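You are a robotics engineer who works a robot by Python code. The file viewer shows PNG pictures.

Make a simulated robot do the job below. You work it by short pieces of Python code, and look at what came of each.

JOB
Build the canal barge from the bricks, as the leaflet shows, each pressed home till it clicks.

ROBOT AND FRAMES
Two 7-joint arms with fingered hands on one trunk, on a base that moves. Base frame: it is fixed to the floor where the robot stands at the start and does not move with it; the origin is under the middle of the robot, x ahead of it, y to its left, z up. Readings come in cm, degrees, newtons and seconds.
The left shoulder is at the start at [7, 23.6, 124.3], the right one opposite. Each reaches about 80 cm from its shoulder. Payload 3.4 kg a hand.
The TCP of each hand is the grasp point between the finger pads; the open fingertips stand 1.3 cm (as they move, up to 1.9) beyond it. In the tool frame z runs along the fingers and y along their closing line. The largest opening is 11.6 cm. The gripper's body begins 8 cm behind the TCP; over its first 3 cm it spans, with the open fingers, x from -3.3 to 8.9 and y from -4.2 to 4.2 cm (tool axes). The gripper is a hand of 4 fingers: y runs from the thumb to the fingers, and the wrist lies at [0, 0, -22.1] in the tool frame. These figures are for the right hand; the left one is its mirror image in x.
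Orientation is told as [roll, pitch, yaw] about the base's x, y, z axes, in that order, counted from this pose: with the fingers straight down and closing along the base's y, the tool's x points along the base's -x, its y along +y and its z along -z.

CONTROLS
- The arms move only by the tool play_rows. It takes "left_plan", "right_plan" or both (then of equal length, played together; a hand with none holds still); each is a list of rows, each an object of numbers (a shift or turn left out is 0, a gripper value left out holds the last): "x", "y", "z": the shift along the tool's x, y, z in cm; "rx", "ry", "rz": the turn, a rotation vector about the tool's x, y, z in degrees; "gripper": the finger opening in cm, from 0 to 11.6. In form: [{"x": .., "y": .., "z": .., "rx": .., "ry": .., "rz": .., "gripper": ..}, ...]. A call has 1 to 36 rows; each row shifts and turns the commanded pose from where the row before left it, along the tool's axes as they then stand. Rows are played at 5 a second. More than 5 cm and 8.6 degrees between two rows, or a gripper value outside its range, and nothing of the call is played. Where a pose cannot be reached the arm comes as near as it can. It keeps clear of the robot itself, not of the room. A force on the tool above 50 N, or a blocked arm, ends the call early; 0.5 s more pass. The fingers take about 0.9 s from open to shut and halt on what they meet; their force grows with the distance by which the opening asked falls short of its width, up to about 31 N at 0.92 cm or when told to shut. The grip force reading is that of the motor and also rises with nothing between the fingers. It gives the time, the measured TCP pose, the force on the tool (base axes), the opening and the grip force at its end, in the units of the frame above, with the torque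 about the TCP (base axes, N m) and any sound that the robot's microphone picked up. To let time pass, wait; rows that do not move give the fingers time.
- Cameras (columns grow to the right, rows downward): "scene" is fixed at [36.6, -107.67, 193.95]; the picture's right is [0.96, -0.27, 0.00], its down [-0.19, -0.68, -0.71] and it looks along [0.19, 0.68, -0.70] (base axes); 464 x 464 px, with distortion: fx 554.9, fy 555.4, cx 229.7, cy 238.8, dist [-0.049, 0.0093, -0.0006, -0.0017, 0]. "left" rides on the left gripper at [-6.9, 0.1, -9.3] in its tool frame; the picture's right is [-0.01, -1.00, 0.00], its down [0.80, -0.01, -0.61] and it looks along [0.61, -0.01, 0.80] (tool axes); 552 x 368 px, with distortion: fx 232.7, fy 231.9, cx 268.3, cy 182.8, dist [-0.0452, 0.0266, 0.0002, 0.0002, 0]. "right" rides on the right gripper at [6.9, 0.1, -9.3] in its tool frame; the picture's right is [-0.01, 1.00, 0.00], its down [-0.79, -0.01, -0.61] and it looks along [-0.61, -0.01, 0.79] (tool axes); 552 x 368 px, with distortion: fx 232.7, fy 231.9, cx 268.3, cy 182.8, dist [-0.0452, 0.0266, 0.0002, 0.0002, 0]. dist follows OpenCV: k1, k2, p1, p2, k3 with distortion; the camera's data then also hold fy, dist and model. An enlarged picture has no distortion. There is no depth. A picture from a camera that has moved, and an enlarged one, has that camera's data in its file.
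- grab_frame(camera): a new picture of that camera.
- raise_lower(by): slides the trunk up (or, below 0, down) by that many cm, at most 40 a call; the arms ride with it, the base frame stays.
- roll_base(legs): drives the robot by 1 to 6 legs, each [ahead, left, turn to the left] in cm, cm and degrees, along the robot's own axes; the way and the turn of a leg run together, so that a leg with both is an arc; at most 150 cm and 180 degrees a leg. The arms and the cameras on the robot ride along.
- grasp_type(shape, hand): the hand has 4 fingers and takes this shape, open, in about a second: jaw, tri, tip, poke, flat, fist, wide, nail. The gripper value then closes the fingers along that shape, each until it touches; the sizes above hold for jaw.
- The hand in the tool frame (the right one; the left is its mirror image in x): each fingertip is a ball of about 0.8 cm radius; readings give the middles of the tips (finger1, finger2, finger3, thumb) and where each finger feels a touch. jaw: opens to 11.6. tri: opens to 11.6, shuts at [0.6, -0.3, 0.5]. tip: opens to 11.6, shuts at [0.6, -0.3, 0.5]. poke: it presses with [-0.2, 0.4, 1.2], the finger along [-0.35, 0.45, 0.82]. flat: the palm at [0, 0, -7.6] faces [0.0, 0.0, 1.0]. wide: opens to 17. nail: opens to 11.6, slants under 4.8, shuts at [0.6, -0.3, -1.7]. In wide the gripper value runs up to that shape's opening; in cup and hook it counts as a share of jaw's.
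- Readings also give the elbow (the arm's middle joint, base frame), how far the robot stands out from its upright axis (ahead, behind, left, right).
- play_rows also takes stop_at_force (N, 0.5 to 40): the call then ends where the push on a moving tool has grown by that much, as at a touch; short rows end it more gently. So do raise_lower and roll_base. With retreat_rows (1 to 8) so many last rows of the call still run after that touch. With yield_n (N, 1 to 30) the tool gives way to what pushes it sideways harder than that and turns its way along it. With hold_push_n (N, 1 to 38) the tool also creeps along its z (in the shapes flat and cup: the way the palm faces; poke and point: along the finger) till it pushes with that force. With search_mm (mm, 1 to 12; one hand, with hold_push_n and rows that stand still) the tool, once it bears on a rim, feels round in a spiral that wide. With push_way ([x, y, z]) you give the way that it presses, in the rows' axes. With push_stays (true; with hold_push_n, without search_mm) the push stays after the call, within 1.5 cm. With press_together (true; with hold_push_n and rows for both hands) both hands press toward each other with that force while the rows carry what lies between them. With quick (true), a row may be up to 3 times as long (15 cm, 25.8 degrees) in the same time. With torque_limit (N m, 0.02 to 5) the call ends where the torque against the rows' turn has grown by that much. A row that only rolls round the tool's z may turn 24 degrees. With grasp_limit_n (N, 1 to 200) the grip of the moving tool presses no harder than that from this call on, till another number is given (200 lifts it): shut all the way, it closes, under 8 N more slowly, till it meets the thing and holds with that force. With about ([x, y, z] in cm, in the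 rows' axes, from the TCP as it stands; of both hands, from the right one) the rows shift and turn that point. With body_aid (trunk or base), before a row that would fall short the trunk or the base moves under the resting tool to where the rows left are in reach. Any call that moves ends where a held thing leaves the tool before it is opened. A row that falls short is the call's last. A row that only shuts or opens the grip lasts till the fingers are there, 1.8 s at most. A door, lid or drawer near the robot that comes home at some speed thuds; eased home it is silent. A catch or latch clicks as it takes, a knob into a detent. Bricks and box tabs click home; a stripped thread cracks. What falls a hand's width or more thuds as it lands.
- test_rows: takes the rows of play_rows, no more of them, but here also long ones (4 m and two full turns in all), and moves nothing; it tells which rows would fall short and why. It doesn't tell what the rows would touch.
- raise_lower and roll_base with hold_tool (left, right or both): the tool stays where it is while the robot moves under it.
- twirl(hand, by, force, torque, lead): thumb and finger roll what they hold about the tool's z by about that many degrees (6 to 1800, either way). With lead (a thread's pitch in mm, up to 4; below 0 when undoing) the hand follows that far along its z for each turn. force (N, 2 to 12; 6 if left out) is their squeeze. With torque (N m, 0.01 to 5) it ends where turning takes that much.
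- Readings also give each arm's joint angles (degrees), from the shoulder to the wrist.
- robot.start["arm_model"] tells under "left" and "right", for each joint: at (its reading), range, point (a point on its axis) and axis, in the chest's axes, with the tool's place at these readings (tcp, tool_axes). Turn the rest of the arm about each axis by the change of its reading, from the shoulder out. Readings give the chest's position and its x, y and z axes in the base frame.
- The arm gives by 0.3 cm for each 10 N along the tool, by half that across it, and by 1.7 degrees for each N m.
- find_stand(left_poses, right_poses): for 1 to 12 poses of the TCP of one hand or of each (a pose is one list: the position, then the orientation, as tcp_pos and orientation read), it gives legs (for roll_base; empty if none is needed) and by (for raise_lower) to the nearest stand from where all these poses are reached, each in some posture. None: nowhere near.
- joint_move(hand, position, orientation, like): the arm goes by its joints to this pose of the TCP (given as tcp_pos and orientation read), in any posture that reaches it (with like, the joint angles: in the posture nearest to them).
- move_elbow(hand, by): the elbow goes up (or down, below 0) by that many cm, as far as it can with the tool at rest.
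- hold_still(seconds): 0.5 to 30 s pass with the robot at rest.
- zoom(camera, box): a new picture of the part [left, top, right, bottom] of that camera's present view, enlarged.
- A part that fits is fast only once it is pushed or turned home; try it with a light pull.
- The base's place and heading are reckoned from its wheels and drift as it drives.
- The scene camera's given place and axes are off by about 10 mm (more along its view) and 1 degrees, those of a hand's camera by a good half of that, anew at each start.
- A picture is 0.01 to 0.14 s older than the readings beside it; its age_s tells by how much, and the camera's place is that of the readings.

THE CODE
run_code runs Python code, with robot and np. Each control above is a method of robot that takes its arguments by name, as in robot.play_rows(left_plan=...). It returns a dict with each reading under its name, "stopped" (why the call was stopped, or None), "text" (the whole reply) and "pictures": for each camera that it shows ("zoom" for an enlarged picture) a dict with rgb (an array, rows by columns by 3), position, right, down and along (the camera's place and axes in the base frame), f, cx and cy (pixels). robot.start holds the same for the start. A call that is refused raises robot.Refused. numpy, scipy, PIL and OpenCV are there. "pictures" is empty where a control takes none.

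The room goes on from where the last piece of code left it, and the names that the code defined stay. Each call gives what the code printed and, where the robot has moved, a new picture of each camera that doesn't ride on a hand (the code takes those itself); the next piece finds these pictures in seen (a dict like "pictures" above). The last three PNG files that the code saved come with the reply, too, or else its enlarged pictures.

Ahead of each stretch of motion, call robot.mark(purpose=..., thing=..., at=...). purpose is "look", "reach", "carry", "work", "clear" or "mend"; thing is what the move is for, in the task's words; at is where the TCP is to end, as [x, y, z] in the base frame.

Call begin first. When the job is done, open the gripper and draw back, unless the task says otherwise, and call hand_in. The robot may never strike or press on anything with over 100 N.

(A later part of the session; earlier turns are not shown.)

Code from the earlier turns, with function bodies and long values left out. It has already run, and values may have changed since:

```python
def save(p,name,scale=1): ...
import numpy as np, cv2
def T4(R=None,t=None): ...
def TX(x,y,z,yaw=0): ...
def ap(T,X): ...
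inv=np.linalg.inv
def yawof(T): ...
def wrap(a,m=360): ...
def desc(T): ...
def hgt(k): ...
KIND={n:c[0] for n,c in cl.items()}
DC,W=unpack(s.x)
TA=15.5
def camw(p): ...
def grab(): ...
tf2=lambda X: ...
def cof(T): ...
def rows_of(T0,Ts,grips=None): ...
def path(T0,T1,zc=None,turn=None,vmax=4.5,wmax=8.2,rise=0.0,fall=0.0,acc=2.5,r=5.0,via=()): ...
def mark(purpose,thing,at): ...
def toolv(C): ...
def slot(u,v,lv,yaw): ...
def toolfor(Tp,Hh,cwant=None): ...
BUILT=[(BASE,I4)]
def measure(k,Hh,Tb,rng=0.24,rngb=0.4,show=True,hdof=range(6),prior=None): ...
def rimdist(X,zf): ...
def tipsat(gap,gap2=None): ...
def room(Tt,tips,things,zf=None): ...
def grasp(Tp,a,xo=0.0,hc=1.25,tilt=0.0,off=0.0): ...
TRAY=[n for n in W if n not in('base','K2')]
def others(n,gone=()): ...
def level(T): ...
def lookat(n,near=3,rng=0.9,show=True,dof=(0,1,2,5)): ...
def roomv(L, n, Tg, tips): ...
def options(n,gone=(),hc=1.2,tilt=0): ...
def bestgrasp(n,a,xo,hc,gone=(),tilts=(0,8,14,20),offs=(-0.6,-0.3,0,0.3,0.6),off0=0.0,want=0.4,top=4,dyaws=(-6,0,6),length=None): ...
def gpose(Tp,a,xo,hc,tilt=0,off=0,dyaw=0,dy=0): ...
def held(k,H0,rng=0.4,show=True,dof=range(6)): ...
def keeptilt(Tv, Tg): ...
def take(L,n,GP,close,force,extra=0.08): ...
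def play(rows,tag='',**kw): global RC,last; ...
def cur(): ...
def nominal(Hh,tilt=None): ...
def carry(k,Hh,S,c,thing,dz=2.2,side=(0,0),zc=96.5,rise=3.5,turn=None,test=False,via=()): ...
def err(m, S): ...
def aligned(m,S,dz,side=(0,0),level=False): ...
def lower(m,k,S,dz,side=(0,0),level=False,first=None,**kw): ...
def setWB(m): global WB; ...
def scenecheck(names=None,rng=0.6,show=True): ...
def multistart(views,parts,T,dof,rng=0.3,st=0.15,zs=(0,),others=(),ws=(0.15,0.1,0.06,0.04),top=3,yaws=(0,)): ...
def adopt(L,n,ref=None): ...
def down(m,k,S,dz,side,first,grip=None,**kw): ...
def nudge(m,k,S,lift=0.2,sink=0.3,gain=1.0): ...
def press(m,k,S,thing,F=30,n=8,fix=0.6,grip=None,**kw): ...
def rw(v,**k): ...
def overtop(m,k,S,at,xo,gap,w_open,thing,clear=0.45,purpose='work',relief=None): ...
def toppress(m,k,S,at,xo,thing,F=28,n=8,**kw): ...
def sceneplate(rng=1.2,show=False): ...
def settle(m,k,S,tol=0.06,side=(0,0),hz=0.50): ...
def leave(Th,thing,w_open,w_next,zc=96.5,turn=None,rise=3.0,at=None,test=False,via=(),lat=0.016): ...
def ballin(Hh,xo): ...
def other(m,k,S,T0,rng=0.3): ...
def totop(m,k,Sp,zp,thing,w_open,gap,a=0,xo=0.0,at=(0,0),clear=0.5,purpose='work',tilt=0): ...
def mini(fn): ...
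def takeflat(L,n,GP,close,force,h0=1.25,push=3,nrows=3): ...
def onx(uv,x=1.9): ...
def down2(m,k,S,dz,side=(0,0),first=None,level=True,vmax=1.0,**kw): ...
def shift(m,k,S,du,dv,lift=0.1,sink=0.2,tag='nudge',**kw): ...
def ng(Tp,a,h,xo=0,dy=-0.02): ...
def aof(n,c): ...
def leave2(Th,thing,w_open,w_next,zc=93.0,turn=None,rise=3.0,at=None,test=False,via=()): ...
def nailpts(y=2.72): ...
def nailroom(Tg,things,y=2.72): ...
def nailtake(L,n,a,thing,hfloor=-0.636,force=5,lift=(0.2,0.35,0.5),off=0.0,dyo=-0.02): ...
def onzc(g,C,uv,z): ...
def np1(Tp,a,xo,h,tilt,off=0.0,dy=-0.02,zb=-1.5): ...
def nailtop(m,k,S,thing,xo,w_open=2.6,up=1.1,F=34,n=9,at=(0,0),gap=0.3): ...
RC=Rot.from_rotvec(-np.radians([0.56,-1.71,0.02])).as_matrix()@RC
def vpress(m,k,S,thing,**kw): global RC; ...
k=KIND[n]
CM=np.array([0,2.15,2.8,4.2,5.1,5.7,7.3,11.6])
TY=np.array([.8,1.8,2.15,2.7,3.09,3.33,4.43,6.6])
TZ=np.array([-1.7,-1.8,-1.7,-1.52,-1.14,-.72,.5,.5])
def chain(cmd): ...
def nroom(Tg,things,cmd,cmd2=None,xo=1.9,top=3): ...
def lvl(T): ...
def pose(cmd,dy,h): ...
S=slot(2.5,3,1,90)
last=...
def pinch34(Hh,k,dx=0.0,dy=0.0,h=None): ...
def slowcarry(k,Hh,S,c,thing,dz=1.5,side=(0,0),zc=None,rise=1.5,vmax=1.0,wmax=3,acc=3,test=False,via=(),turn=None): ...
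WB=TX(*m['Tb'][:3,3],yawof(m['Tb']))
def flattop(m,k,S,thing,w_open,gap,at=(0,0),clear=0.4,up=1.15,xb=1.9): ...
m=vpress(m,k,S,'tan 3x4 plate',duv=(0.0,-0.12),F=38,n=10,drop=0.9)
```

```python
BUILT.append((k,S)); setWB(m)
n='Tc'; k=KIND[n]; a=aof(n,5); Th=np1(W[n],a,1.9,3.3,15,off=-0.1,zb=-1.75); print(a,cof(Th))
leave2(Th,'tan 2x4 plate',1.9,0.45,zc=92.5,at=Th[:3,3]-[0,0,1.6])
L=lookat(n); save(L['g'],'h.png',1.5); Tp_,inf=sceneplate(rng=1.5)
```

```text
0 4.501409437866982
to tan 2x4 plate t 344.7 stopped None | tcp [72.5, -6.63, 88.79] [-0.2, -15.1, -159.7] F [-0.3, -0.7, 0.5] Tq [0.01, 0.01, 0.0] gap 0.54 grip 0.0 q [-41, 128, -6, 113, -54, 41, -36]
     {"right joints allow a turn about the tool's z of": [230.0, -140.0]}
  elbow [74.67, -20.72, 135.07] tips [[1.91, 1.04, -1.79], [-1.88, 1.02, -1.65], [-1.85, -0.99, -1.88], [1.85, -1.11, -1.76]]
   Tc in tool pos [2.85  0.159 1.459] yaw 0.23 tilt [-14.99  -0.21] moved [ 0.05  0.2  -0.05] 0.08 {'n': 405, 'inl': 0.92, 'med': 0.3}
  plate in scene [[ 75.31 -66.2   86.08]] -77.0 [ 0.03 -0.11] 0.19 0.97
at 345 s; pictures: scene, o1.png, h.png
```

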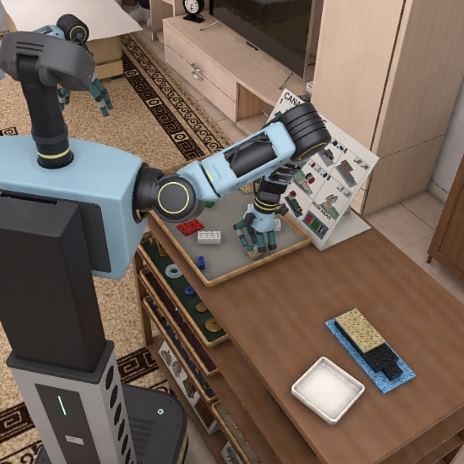

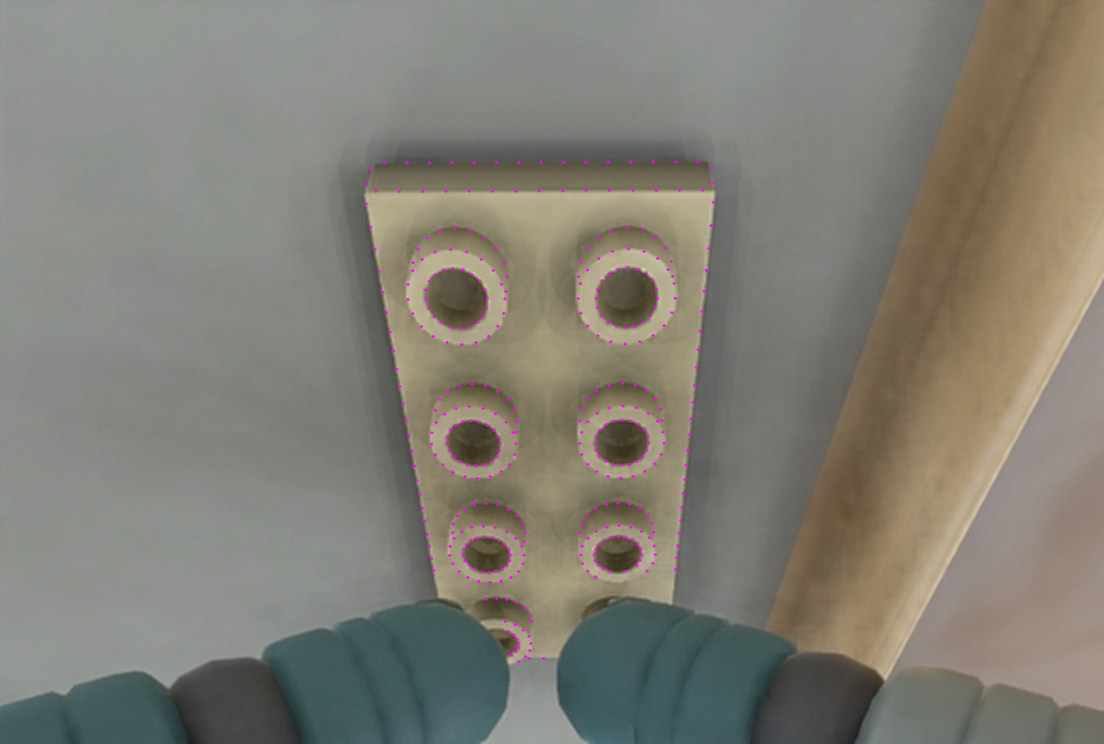

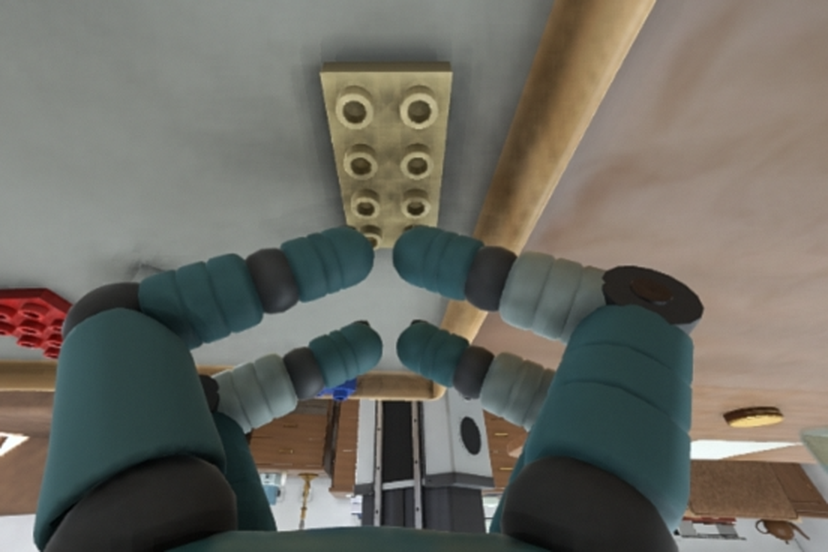

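```python
def slide(L,n,a,dxy,dyaw=0,tilt=15,push=3,vmax=0.9,thing=None):
    "shut near pair into the middle pocket of a plate, and slide it by dxy (piece axes)"
    k=KIND[n]; Tv=L['Tv']; T1=np1(L['T'],a,1.9,1.8,tilt,off=-0.05,zb=-1.78); mid=np.r_[T1[:2,3],T1[2,3]+0.7]
    Tk2=L['T']@TX(dxy[0],dxy[1],0,dyaw); T2=np1(Tk2,a,1.9,1.8,tilt,off=-0.05,zb=-1.78)
    Ts=path(Tv,T1,via=[mid],vmax=1.0,acc=1.0); mark('work',thing,T2[:3,3])
    play(rows_of(Tv,Ts,[0.1]*len(Ts)),'down',grasp_limit_n=8)
    w=RC.T@np.array([0,0,-1.]); r=play([{'z':0}]*2+rows_of(T1,path(T1,T2,vmax=vmax,acc=1.5)),'slide',hold_push_n=push,push_way=[float(v) for v in w])
    Hh=held(k,TX(0,0,-0.15)@inv(T2)@Tk2,rng=0.7); print('  ball',ballin(Hh,1.9)); return Hh
Hh=slide(L,n,a,(0,2.4),thing='tan 2x4 plate')
```

```text
down t 345.7 stopped None | tcp [72.45, -6.9, 87.16] [0.2, -14.8, -160.2] F [-0.3, 0.1, 1.9] Tq [0.02, -0.03, -0.02] gap 0.01 grip 7.7 q [-46, 128, -4, 112, -54, 38, -36]
     {"right joints allow a turn about the tool's z of": [240.0, -140.0]}
slide t 347.5 stopped None | tcp [71.69, -4.73, 87.05] [0.1, -14.8, -160.3] F [0.2, -0.8, 2.7] Tq [0.0, -0.09, -0.03] gap 0.01 grip 7.7 q [-50, 130, 1, 110, -53, 38, -34]
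     {"right joints allow a turn about the tool's z of": [230.0, -150.0]}
  held pos [ 2.352  0.257 -0.242] yaw 0.78 tilt [-14.91   0.32] {'n': 281, 'inl': 0.79, 'med': 0.31} tips [[1.89, 0.4, -1.76], [-1.9, 0.61, -1.83], [-2.03, -0.52, -1.82], [1.88, -0.6, -1.88]]
  ball [-0.08  0.37  1.61]
at 348 s; pictures: scene, o1.png, h.png
```

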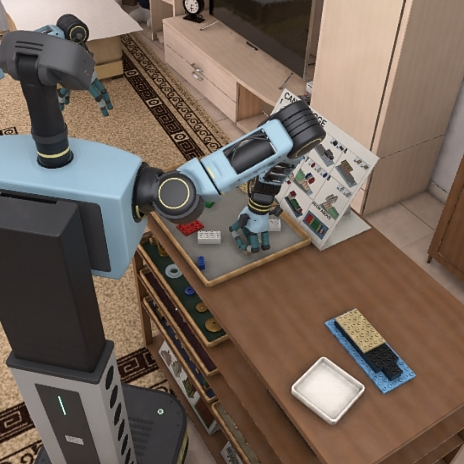

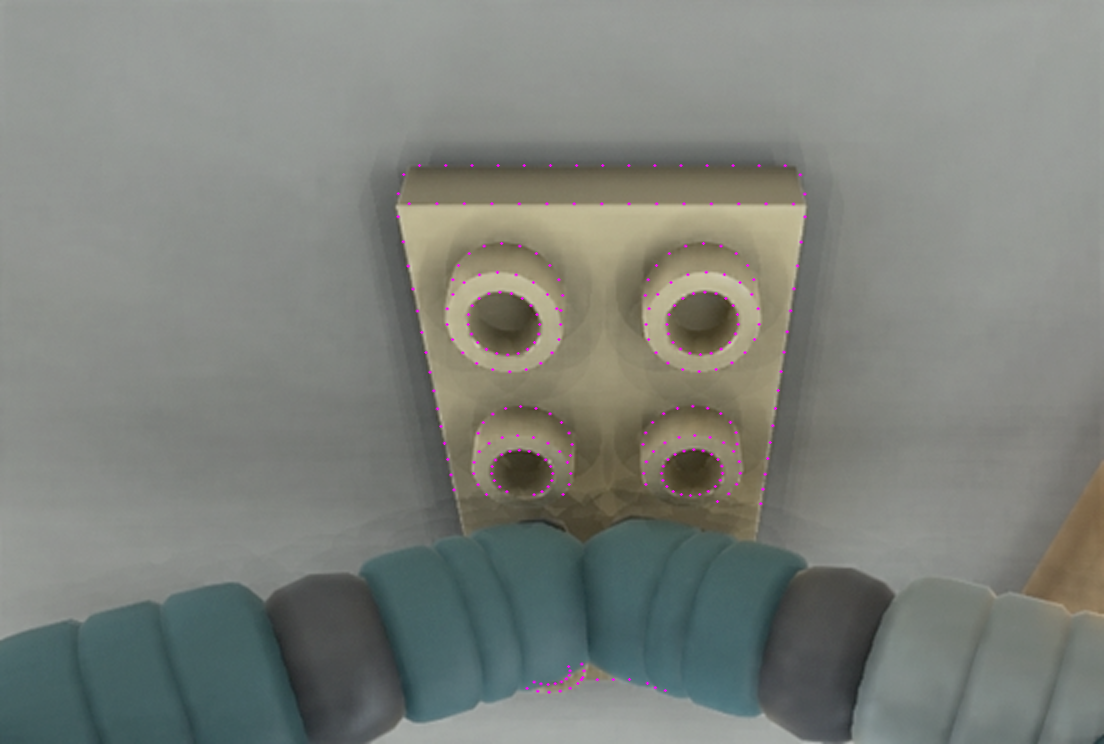

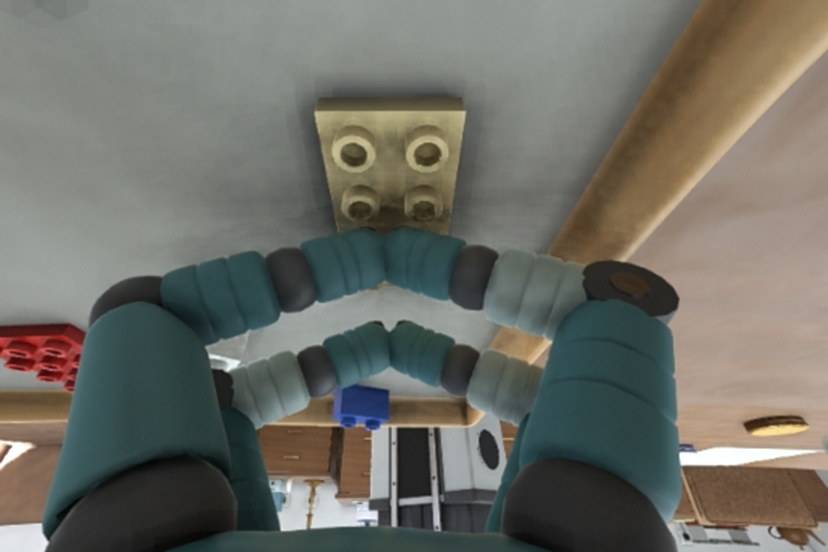

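```python
def astride(Hh,k,a,cmd,tilt=16,h=0.98):
    u=RC.T@np.array([0,0,1.]); Tv=T4(RC,toolv(camw(grab()))[:3,3]); Tk=Tv@Hh; Tk=TX(*Tk[:3,3],yawof(Tk)); zb=np.interp(cmd,CM,TZ)
    T0=T4(None,[0,0,1.0])@Tv; T1=np1(Tk,a,1.9,1.7,tilt,off=-0.1,zb=zb); T2=np1(Tk,a,1.9,h,tilt,off=-0.1,zb=zb)
    T1[2,3]=max(T1[2,3],T0[2,3]-0.3)
    r=play([rw(u*0.55),rw(u*0.55),{'gripper':cmd}]+rows_of(T0,[T1,T4(T2[:3,:3],(T1[:3,3]+2*T2[:3,3])/3),T2]),'astride',grasp_limit_n=8); print(r['right_fingertips'])
    Hh=held(k,inv(T2)@Tk,show=False); print('  ball',ballin(Hh,1.9)); return Hh
def pinch24(Hh,k,cmd=0.9):
    b=ballin(Hh,1.9); w=RC.T@np.array([0,0,-1.]); pw=[float(v) for v in w]; d=Hh[:3,:3]@np.array([-0.1-b[0],0,0])*0.7+w*max(b[2]-0.95,0)
    for i in range(3):
        r=play([rw(d if i==0 else 0*d)]+[{'z':0}]*2,'to floor',hold_push_n=3,push_way=pw)
        if r.get('right_touch') is not None: break
    r=play([rw(w*0.08,gripper=cmd)]+[{'z':0}]*7,'pinch',grasp_limit_n=8); print(r['right_fingertips'])
    for i in range(3):
        if r['right_grip_force']>4: break
        r=play([{'z':0}]*3,'pinch'); print(r['right_fingertips'])
    Hh=held(k,TX(0,0,-0.25)@Hh); print('  ball',ballin(Hh,1.9)); return Hh
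mark('reach','tan 2x4 plate',np.array(last['right_tcp_pos'])-[0,0,0.55])
Hh=astride(Hh,k,a,4.2); Hh=pinch24(Hh,k)
```

```text
astride t 349.7 stopped None | tcp [71.53, -4.9, 86.56] [-0.1, -16.3, -160.7] F [-0.1, 0.2, 0.9] Tq [0.0, -0.01, 0.0] gap 4.25 grip 0.0 q [-51, 129, 2, 109, -52, 39, -35]
     {'right_touch': [[2.43, 2.67, -0.58], None, None, None], "right joints allow a turn about the tool's z of": [230.0, -140.0]}
[[1.85, 2.81, -1.47], [-1.96, 2.67, -1.49], [-1.9, -2.73, -1.51], [1.9, -2.62, -1.46]]
  held pos [ 2.293 -0.011 -0.583] yaw 0.10 tilt [-16.25  -0.06] {'n': 512, 'inl': 0.94, 'med': 0.24} tips [[1.85, 2.81, -1.47], [-1.96, 2.67, -1.49], [-1.9, -2.73, -1.51], [1.9, -2.62, -1.46]]
  ball [-0.19 -0.11  0.93]
to floor t 350.5 stopped None | tcp [71.68, -4.88, 86.57] [-0.1, -16.2, -160.7] F [0.7, -0.6, 1.1] Tq [-0.02, -0.03, -0.01] gap 4.2 grip 0.1 q [-51, 129, 2, 109, -52, 39, -35]
     {'right_mean force': [-0.49, -0.29, 1.15], 'right_touch': [[2.26, 2.67, -0.58], None, None, [2.29, -2.59, -0.66]], "right joints allow a turn about the tool's z of": [230.0, -140.0]}
pinch t 352.3 stopped None | tcp [71.68, -4.83, 86.53] [-0.1, -15.8, -160.8] F [-0.1, -0.5, 4.6] Tq [0.04, -0.11, 0.0] gap 1.85 grip 8.1 q [-51, 129, 2, 109, -52, 39, -35]
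     {'right_mean force': [-0.21, -0.7, 4.18], 'right_touch': [[1.87, 1.55, -1.17], None, None, [1.99, -1.51, -1.03]], "right joints allow a turn about the tool's z of": [230.0, -140.0]}
[[1.9, 1.92, -1.82], [-1.91, 1.12, -2.05], [-1.9, -1.16, -2.18], [1.94, -1.8, -1.85]]
  held pos [ 2.186  0.115 -0.731] yaw -0.07 tilt [-15.87  -0.04] {'n': 455, 'inl': 0.92, 'med': 0.26} tips [[1.9, 1.92, -1.82], [-1.91, 1.12, -2.05], [-1.9, -1.16, -2.18], [1.94, -1.8, -1.85]]
  ball [0.01 0.05 1.1 ]
at 352 s; pictures: scene, o1.png, h.png
```

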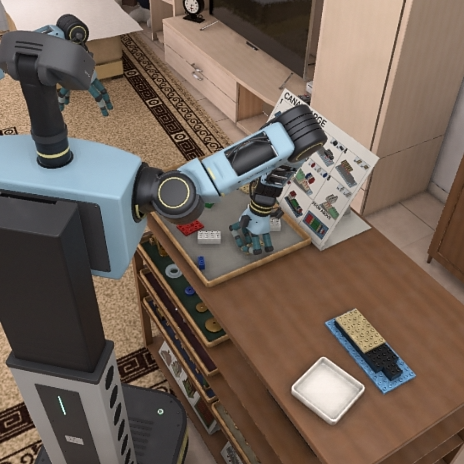

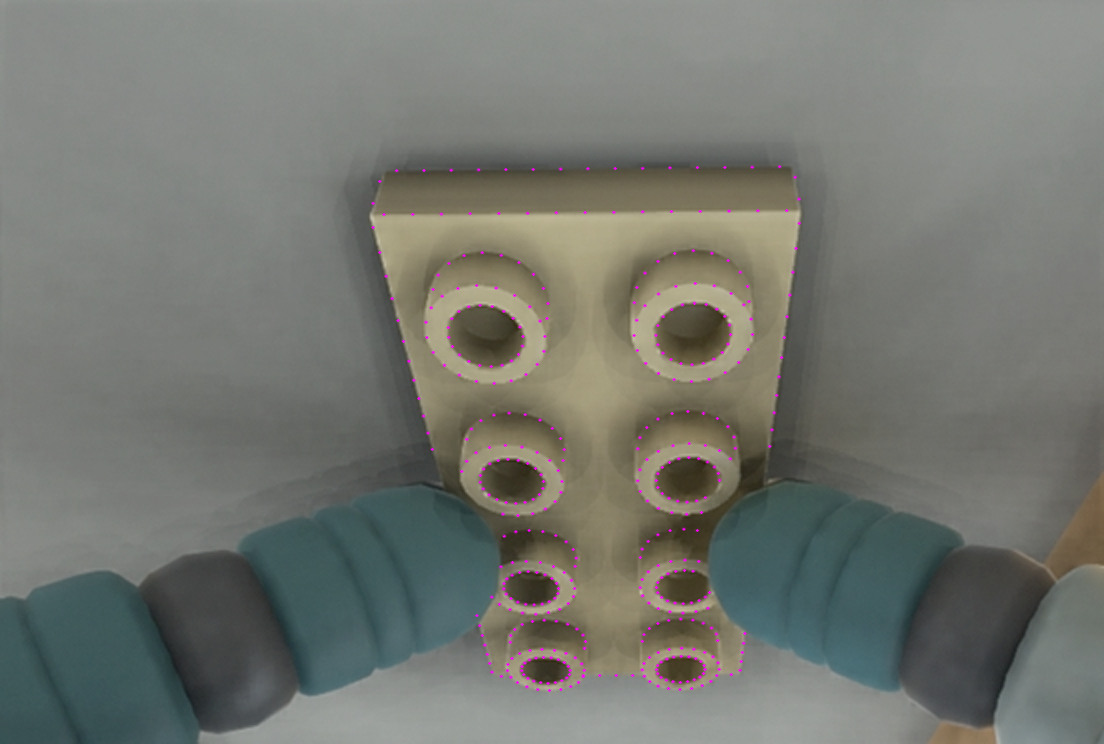

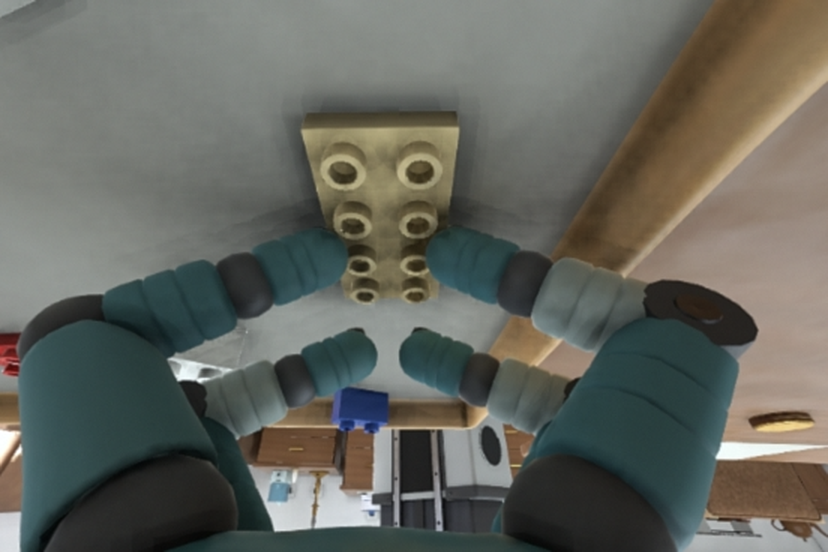

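```python
S=slot(9,3,1,90); KK=k
def liftcheck(Hh,k,thing,c):
    u=RC.T@np.array([0,0,1.]); mark('carry',thing,toolfor(WB@S,Hh,c)[:3,3])
    r=play([rw(u*0.1),rw(u*0.1),rw(u*0.2),rw(u*0.35)],'lift'); Hh=held(k,Hh); print('  ball',ballin(Hh,1.9)); return Hh,not r['stopped']
Hh,ok=liftcheck(Hh,k,'tan 2x4 plate',-3)
if ok and ballin(Hh,1.9)[2]<1.27:
    TRAY.remove(n); zc=toolfor(WB@TX(0,0,2.0)@S,Hh,-3)[2,3]
    m=slowcarry(k,Hh,S,-3,'tan 2x4 plate',dz=1.6,side=(0.3,-0.2),zc=zc,rise=1.6,vmax=1.8,acc=4)
```

```text
lift t 353.5 stopped None | tcp [71.65, -4.89, 87.11] [-0.2, -16.2, -160.9] F [-0.6, 0.3, -0.6] Tq [0.02, -0.01, 0.03] gap 1.76 grip 3.3 q [-50, 129, 1, 110, -52, 40, -35]
     {'right_touch': [[1.92, 1.74, -0.86], None, None, [2.01, -1.57, -1.0]], "right joints allow a turn about the tool's z of": [230.0, -140.0]}
  held pos [ 2.198  0.121 -0.65 ] yaw 0.19 tilt [-15.73   0.58] {'n': 438, 'inl': 0.9, 'med': 0.29} tips [[1.94, 1.85, -1.72], [-1.89, 1.37, -1.96], [-1.95, -1.3, -1.93], [1.91, -1.68, -1.82]]
  ball [0.01 0.05 1.12]
carry t 361.0 stopped None | tcp [88.72, -47.39, 90.26] [0.5, -16.2, -167.0] F [0.3, 0.0, -0.7] Tq [-0.02, 0.0, 0.02] gap 1.75 grip 3.0 q [16, 112, -96, 68, -26, 58, -115]
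     {'right_touch': [[1.99, 1.63, -0.78], None, None, [2.05, -1.5, -0.86]], "right joints allow a turn about the tool's z of": [320.0, -60.0]}
  held pos [ 2.211  0.117 -0.583] yaw 0.23 tilt [-14.34   0.17] {'n': 443, 'inl': 0.9, 'med': 0.31} | plate pos [ 90.223 -43.496  86.109] yaw -76.98 tilt [ 0.08 -0.11] {'n': 1781, 'inl': 0.89, 'med': 0.34}
  error pos [ 0.364 -0.036  1.549] yaw 0.02 tilt [-0.37  1.77] ball [-0.01  0.04  1.16] elbow [72.58, -36.56, 131.92]
at 361 s; pictures: scene, h.png, o1.png
```

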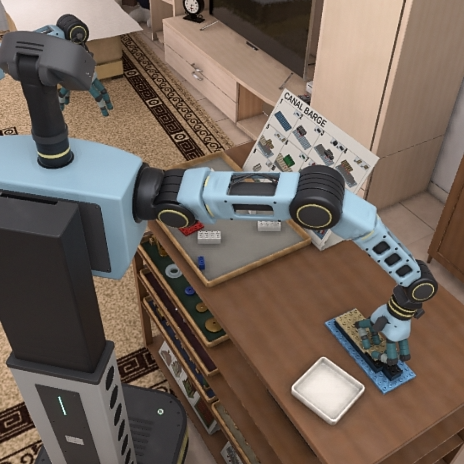

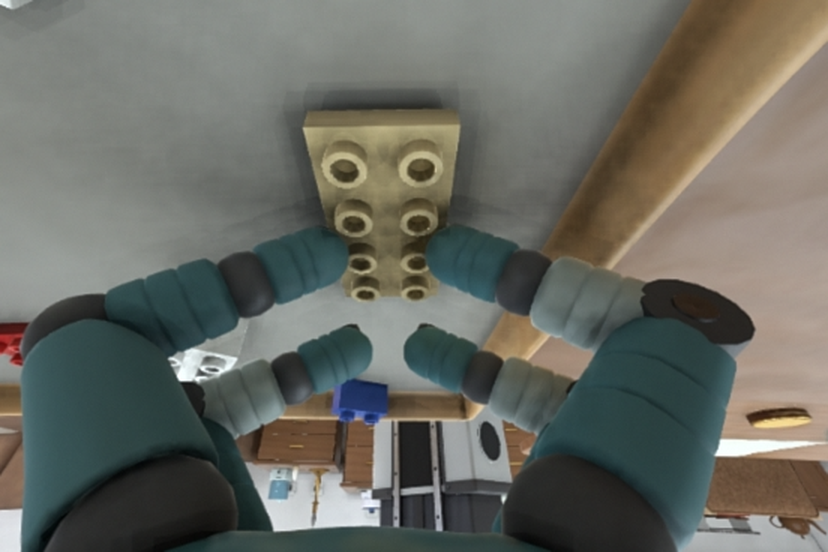

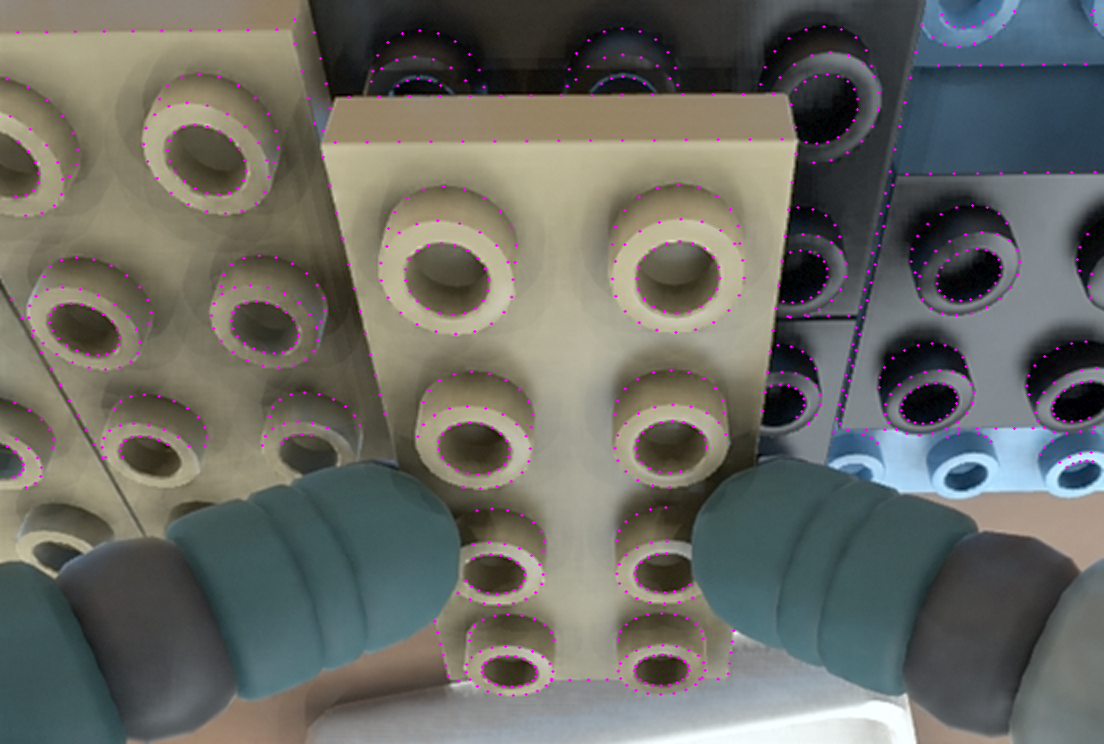

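```python
m=down2(m,k,S,0.62,side=(0.05,0.06),first=(1.1,(0.1,0.06)),vmax=0.6)
```

```text
lower t 362.3 stopped None | tcp [88.8, -47.09, 89.31] [0.3, -14.4, -167.1] F [0.0, -0.3, 0.7] Tq [0.0, 0.01, 0.02] gap 1.75 grip 3.5 q [16, 111, -97, 69, -25, 55, -115]
     {'right_touch': [[2.0, 1.7, -0.79], None, None, [1.9, -1.51, -0.93]], "right joints allow a turn about the tool's z of": [320.0, -60.0]}
  held pos [ 2.209  0.118 -0.581] yaw 0.18 tilt [-14.15   0.13] {'n': 446, 'inl': 0.89, 'med': 0.29} | plate pos [ 90.139 -43.595  86.097] yaw -76.96 tilt [ 0.11 -0.1 ] {'n': 1468, 'inl': 0.89, 'med': 0.34}
  error pos [-0.031  0.089  0.641] yaw -0.20 tilt [-0.38  0.22] tips [[1.94, 1.85, -1.72], [-1.89, 1.37, -1.96], [-1.95, -1.3, -1.93], [1.93, -1.69, -1.76]]
at 362 s; pictures: scene, o1.png
```

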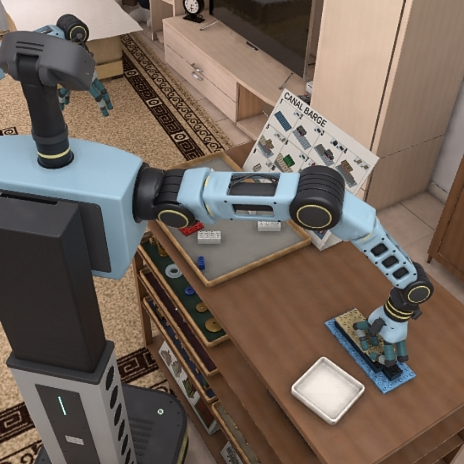

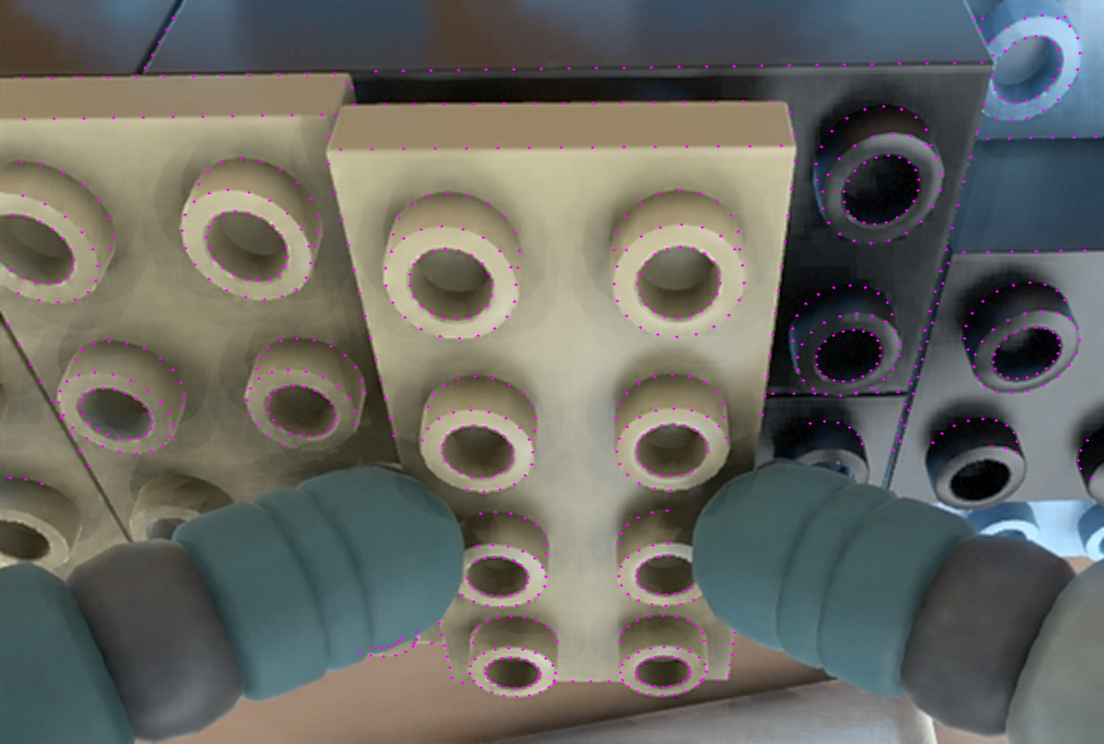

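```python
m=shift(m,k,S,0.035,-0.01,lift=0.0,sink=0.3,tag='set in')
```

```text
set in t 363.4 stopped None | tcp [88.79, -47.08, 89.09] [0.3, -14.4, -167.0] F [-0.3, 0.4, -1.6] Tq [0.01, 0.02, -0.01] gap 1.75 grip 3.8 q [16, 111, -97, 69, -25, 55, -115]
     {'right_touch': [[2.04, 1.61, -0.78], None, None, [2.02, -1.48, -0.88]], "right joints allow a turn about the tool's z of": [310.0, -60.0]}
  held pos [ 2.211  0.118 -0.582] yaw 0.20 tilt [-14.3    0.11] {'n': 445, 'inl': 0.91, 'med': 0.3} | plate pos [ 90.147 -43.571  86.015] yaw -76.95 tilt [-0.05 -0.08] {'n': 2028, 'inl': 0.9, 'med': 0.33}
  error pos [0.047 0.054 0.51 ] yaw -0.10 tilt [-0.27  0.05]
at 363 s; pictures: scene, o1.png
```

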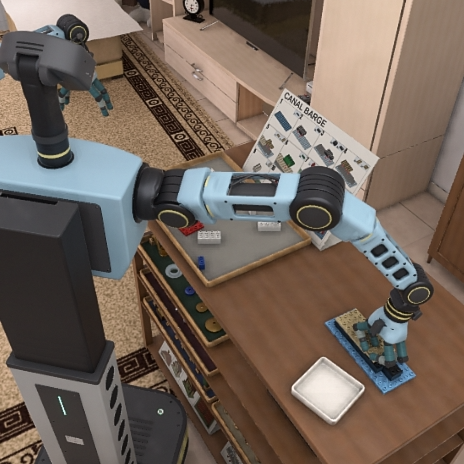

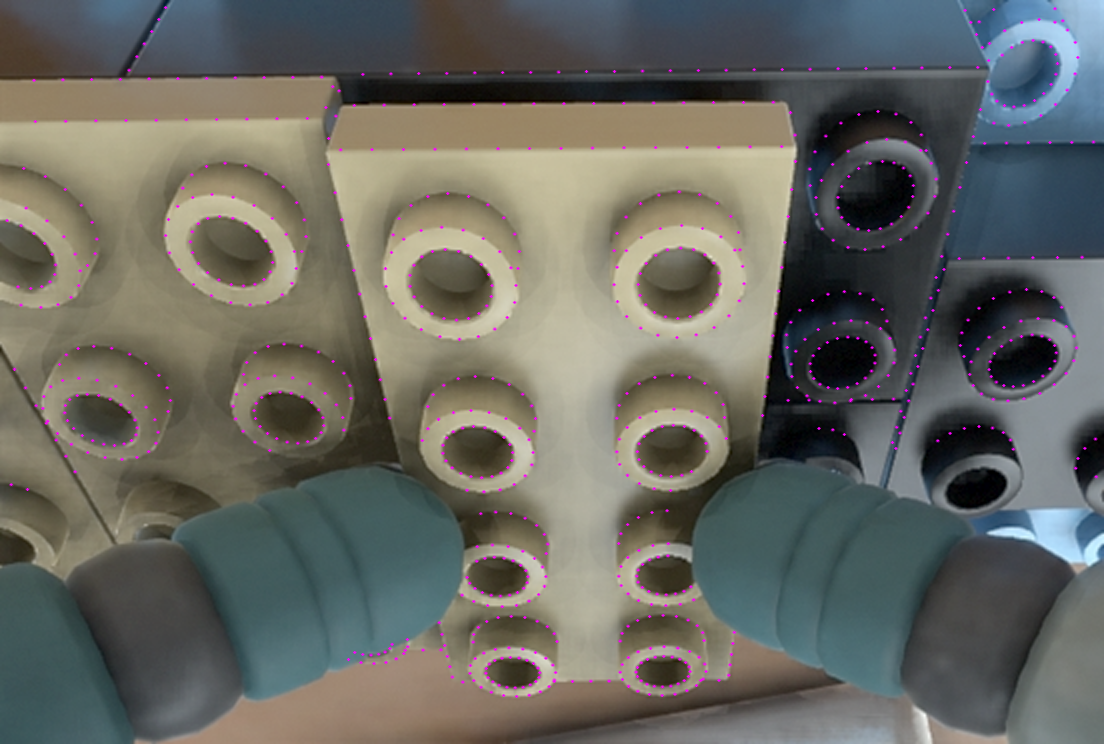

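```python
m=shift(m,k,S,-0.035,0.0,lift=-0.03,sink=0.18,tag='set in')
```

```text
set in t 364.8 stopped None | tcp [88.74, -47.12, 88.99] [0.3, -14.3, -167.0] F [0.1, -1.0, 5.3] Tq [0.02, -0.08, 0.03] gap 1.72 grip 7.8 q [16, 111, -97, 69, -24, 55, -115]
     {'right_touch': [[1.99, 1.7, -0.92], None, None, [1.96, -1.5, -0.87]], "right joints allow a turn about the tool's z of": [310.0, -60.0]}
  held pos [ 2.202  0.147 -0.614] yaw 0.15 tilt [-14.34   0.9 ] {'n': 446, 'inl': 0.9, 'med': 0.3} | plate pos [ 90.209 -43.652  86.096] yaw -77.05 tilt [-0.06 -0.05] {'n': 1989, 'inl': 0.9, 'med': 0.35}
  error pos [0.001 0.045 0.391] yaw -0.07 tilt [ 0.49 -0.18]
at 365 s; pictures: scene, o1.png
```

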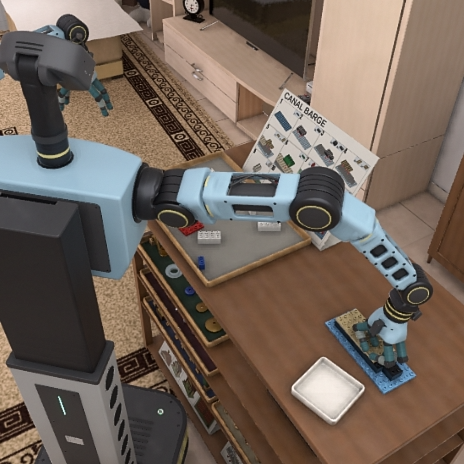

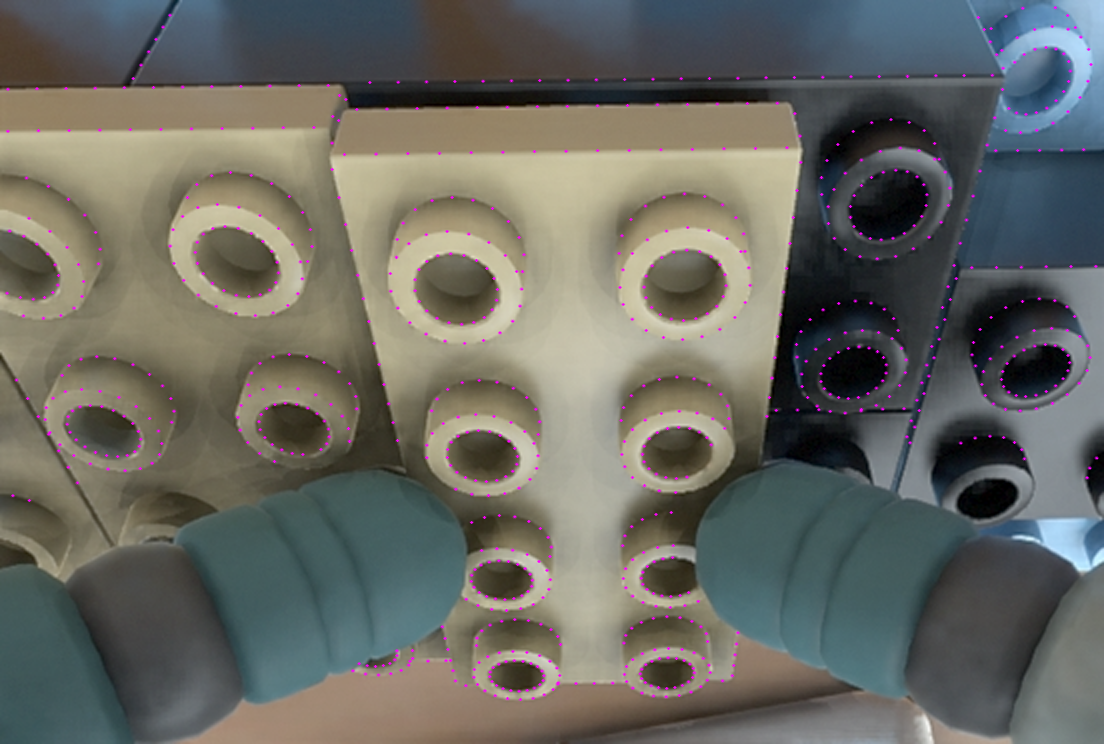

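```python
m=flattop(m,k,S,'tan 2x4 plate',2.7,0.5)
def centre(m,S,at=(0,0)):
    b=ap(inv(m['Tb']@T4(None,S[:3,3]))@m['Tv'],[[0,0.02,np.mean([t[2] for t in last['right_fingertips']])]]).ravel(); return (at[0]-b[0],at[1]-b[1])
E=err(m,S)
if m['ok'] and abs(E[0,3])<0.06 and abs(E[1,3])<0.09 and E[2,3]<0.44:
    m=vpress(m,k,S,'tan 2x4 plate',duv=centre(m,S),F=34,n=9,drop=0.9)
```

```text
over top t 367.8 stopped None | tcp [90.92, -46.69, 89.66] [0.1, -0.3, -166.8] F [0.0, -0.3, 0.0] Tq [-0.01, -0.02, 0.03] gap 0.51 grip 0.2 q [22, 118, -102, 79, -19, 39, -120]
     {"right joints allow a turn about the tool's z of": [330.0, -70.0]}
  held pos [ 0.031 -0.394  0.649] yaw 0.17 tilt [-0.65  0.69] {'n': 310, 'inl': 0.8, 'med': 0.34} | plate pos [ 90.064 -43.149  86.121] yaw -76.87 tilt [-0.1  -0.21] {'n': 2226, 'inl': 0.94, 'med': 0.3}
  error pos [0.003 0.043 0.41 ] yaw -0.06 tilt [ 0.41 -0.34] balls over [[1.41, 1.94, 2.83], [1.52, -1.86, 2.79], [-0.53, -1.9, 2.83], [-0.64, 1.87, 2.77]]
top press t 370.4 stopped None | tcp [90.93, -46.34, 88.72] [0.4, 0.2, -167.0] F [-0.3, 2.8, 35.2] Tq [-0.02, 0.15, -0.05] gap 0.28 grip 0.1 q [22, 115, -102, 76, -19, 38, -120]
     {'right_mean force': [-0.3, 0.61, 25.24], 'right_touch': [[2.13, 0.51, -0.88], [-2.05, 0.42, -0.87], [-2.22, -0.68, -0.98], [2.23, -0.62, -0.9]], "right joints allow a turn about the tool's z of": [330.0, -70.0], 'heard': 'click'}
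  held pos [-0.004 -0.095  0.029] yaw 0.12 tilt [0.31 0.7 ] {'n': 231, 'inl': 0.82, 'med': 0.35} | plate pos [ 90.11  -43.032  86.024] yaw -76.93 tilt [ 0.   -0.13] {'n': 2051, 'inl': 0.93, 'med': 0.29}
  error pos [-0.001  0.021  0.038] yaw -0.10 tilt [0.09 0.13] tips [[1.85, 0.94, -1.85], [-2.01, 0.89, -1.77], [-1.9, -0.92, -1.8], [1.97, -0.89, -1.77]]
at 370 s; pictures: scene, o1.png
```

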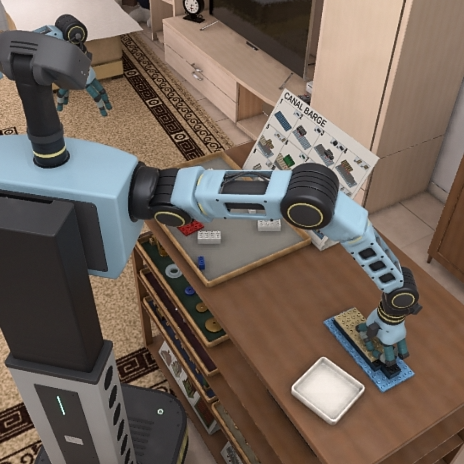

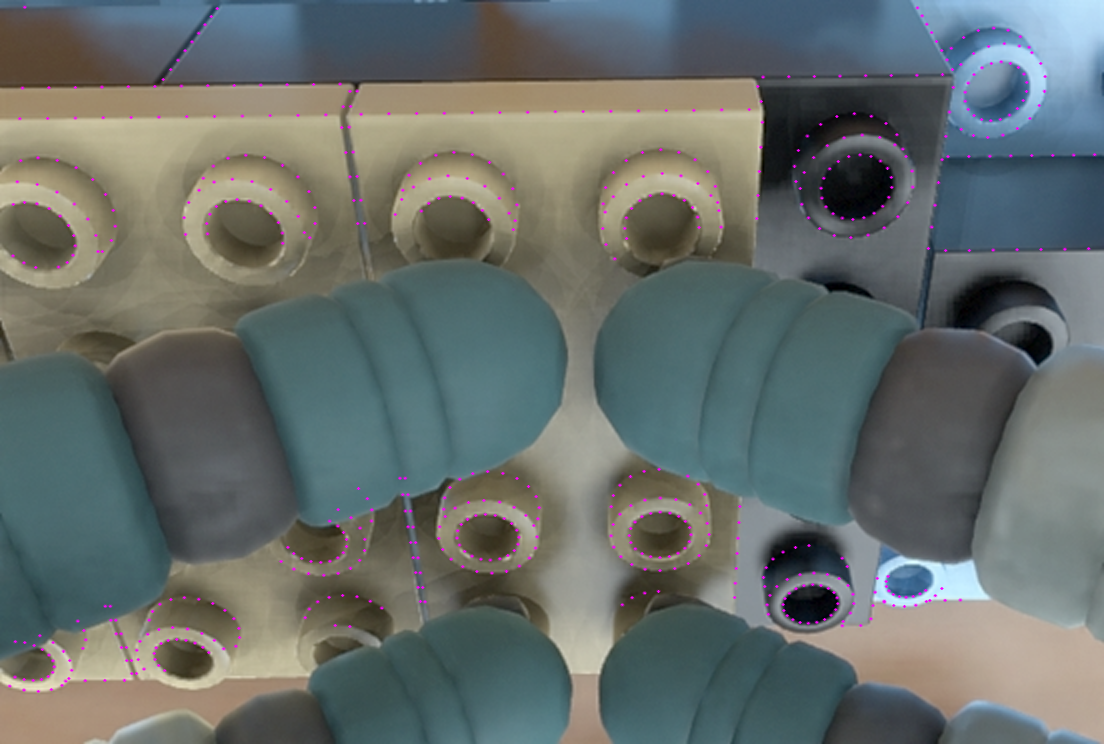

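```python
BUILT.append((k,S)); setWB(m)
print('base from its start',desc(inv(W['base'])@WB) if 'base' in W else '')
n='T23'; k=KIND[n]; a=aof(n,-170); XO=-1.9
for cmd,h in((5.5,1.0),(4.2,1.15),(3.8,1.15)):
    T=np1(W[n],a,XO,h,16,off=0.1,zb=np.interp(cmd,CM,TZ)); print(cmd,round(cof(T)),nroom(T,others(n),cmd,2.5 if cmd<5 else None,xo=XO,top=4))
Th=np1(W[n],a,XO,3.5,16,off=0.1,zb=-0.86)
rows=leave2(Th,'tan 2x3 plate',0.5,5.5,zc=93.5,test=True,turn=-167)
S=slot(11.5,3,1,0); Hn=inv(T)@W[n]; T1=toolfor(WB@S,Hn,-183); print(cof(T1), robot.test_rows(right_plan=rows_of(cur(),[T4(None,[0,0,2])@T1]))['text'].split('\n')[0])
```

```text
base from its start pos [-0.474  0.895 -0.141] yaw -2.58 tilt [0. 0.]
5.5 -170 [(0.99, 'rim', -1, -1, 9), (1.4, 're', -1, -1, 11), (1.65, 're', 1, -1, 11), (1.79, 'WN', 1, 1, 12)]
4.2 -170 [(0.95, 'rim', -1, -1, 10), (1.2, 're', -1, -1, 12), (1.52, 're', 1, -1, 13), (1.62, 'WN', 1, 1, 13)]
3.8 -170 [(0.94, 'rim', -1, -1, 10), (1.16, 're', -1, -1, 12), (1.48, 're', 1, -1, 13), (1.59, 'WN', 1, 1, 13)]
27 right hand would fall short: row 26 (row 26: the arm is stretched; short by 0.9 cm and 1.0 degrees; the last pose is in reach with the trunk moved by -5.0 cm; with body_aid the robot looks for a place from which the rows are in reach)
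right fingertips at the last pose, as now bent (base frame): [[75.9, 20.7, 91.6], [79.2, 22.3, 90.6], [80.0, 20.6, 90.6], [76.7, 19.1, 91.6]]
177.4363960900762 right hand would fall short: row 1 (row 1: joint 7 at its end (1 is at the shoulder); short by 3.1 cm and 114.0 degrees; another posture of the arm reaches the last pose; with body_aid the robot looks for a place from which the rows are in reach)
at 370 s; pictures: scene
```

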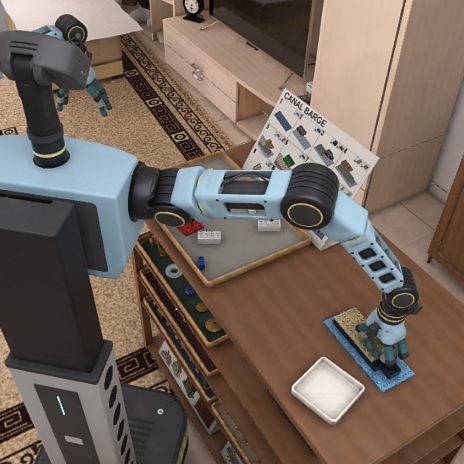

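```python
import inspect
gs=robot.grab_frame(camera='scene')['pictures']['scene']; save(gs,'s2.png',1.6)
out=scenecheck()
print({n:(tf2(W[n][:3,3]),round(wrap(yawof(W[n])-TA),1)) for n in TRAY}); print(KIND); print(last['text'])
print(CM,TY,TZ)
```

```text
T23 [-0.09 -1.05] -3.3 0.05
   G1 [ 0.56 -0.03] 11.4 0.08
   Wa [0.02 0.  ] 0.1 0.99
   Wb [ 0.04 -0.02] 0.0 0.8
   WN [0.55 0.21] 12.2 0.16
   R34 [0.03 0.  ] -0.1 0.73
   bl [0.03 0.  ] -0.3 0.96
   wh [0.15 0.27] 2.5 0.24
   re [ 1.25 -0.71] 1.7 0.2
   G2 [ 0.86 -1.04] 6.5 0.1
{'T23': (array([[82.45, -0.79, 86.63]]), np.float64(-79.9)), 'G1': (array([[67.81,  0.18, 86.63]]), np.float64(123.1)), 'Wa': (array([[ 61.21, -14.98,  86.63]]), np.float64(-30.4)), 'Wb': (array([[ 78.68, -19.13,  86.63]]), np.float64(-29.7)), 'WN': (array([[75.16,  6.5 , 86.63]]), np.float64(-97.1)), 'R34': (array([[59.03, -7.73, 86.63]]), np.float64(6.9)), 'bl': (array([[ 54.39, -22.59,  86.63]]), np.float64(67.4)), 'wh': (array([[ 78.06, -10.81,  86.63]]), np.float64(72.4)), 're': (array([[81.88, -9.15, 86.63]]), np.float64(91.0)), 'G2': (array([[55.09, 12.79, 86.63]]), np.float64(89.2))}
{'K1': ('b', 4, 2), 'K2': ('b', 4, 2), 'K3': ('b', 4, 2), 'K4': ('b', 4, 2), 'K5': ('b', 4, 2), 'K6': ('b', 2, 2), 'T34': ('p', 4, 3), 'Ta': ('p', 4, 2), 'Tb': ('p', 4, 2), 'Tc': ('p', 4, 2), 'T23': ('p', 3, 2), 'G1': ('s', 4, 2), 'Wa': ('b', 4, 2), 'Wb': ('b', 4, 2), 'WN': ('w', 4, 1), 'R34': ('p', 4, 3), 'bl': ('b', 2, 1), 'wh': ('b', 2, 1), 're': ('b', 2, 1), 'G2': ('s', 4, 2), 'base': ('p', 14, 6)}
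time_s: 370.4
left_tcp_pos: [35.44, 37.5, 112.82]
left_orientation: [-0.1, 0.1, 63.3]
left_contact_force: [-0.2, 0.6, -0.6]
left_mean force: [0.16, 0.04, 0.1]
left_wrist_torque: [0.02, -0.01, 0.02]
left_finger_gap: 11.58
left_grip_force: 0.0
left_shape: jaw
left_fingertips: [[-1.94, 6.6, 0.48], [1.94, 6.65, 0.47], [1.91, -6.52, 0.47], [-1.9, -6.54, 0.59]]
left_joint angles: [101.5, 30.9, -90.4, 73.7, -81.5, 98.1, -46.6]
left_elbow: [7.96, 25.52, 129.53]
right_tcp_pos: [90.93, -46.34, 88.72]
right_orientation: [0.4, 0.2, -167.0]
right_contact_force: [-0.3, 2.8, 35.2]
right_mean force: [-0.3, 0.61, 25.24]
right_wrist_torque: [-0.02, 0.15, -0.05]
right_finger_gap: 0.28
right_grip_force: 0.1
right_shape: nail
right_fingertips: [[1.85, 0.94, -1.85], [-2.01, 0.89, -1.77], [-1.9, -0.92, -1.8], [1.97, -0.89, -1.77]]
right_touch: [[2.13, 0.51, -0.88], [-2.05, 0.42, -0.87], [-2.22, -0.68, -0.98], [2.23, -0.62, -0.9]]
right_joint angles: [22.4, 115.1, -102.5, 76.4, -18.9, 38.0, -120.2]
right_elbow: [71.04, -37.73, 132.47]
right joints allow a turn about the tool's z of: [330.0, -70.0]
trunk travel left (down, up): [-75.4, 18.6]
robot x, y, heading: [25.38, -18.11, 63.4]
stands out: [63.8, 26.5, 41.2, 79.1]
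chest position: [25.36, -19.33, 124.79]
chest axes: [[0.4507, 0.8927, 0.0073], [-0.8927, 0.4506, 0.0036], [-0.0001, -0.0081, 1.0]]
heard: click
[ 0.    2.15  2.8   4.2   5.1   5.7   7.3  11.6 ] [0.8  1.8  2.15 2.7  3.09 3.33 4.43 6.6 ] [-1.7  -1.8  -1.7  -1.52 -1.14 -0.72  0.5   0.5 ]
at 370 s; pictures: s2.png, s.png
```

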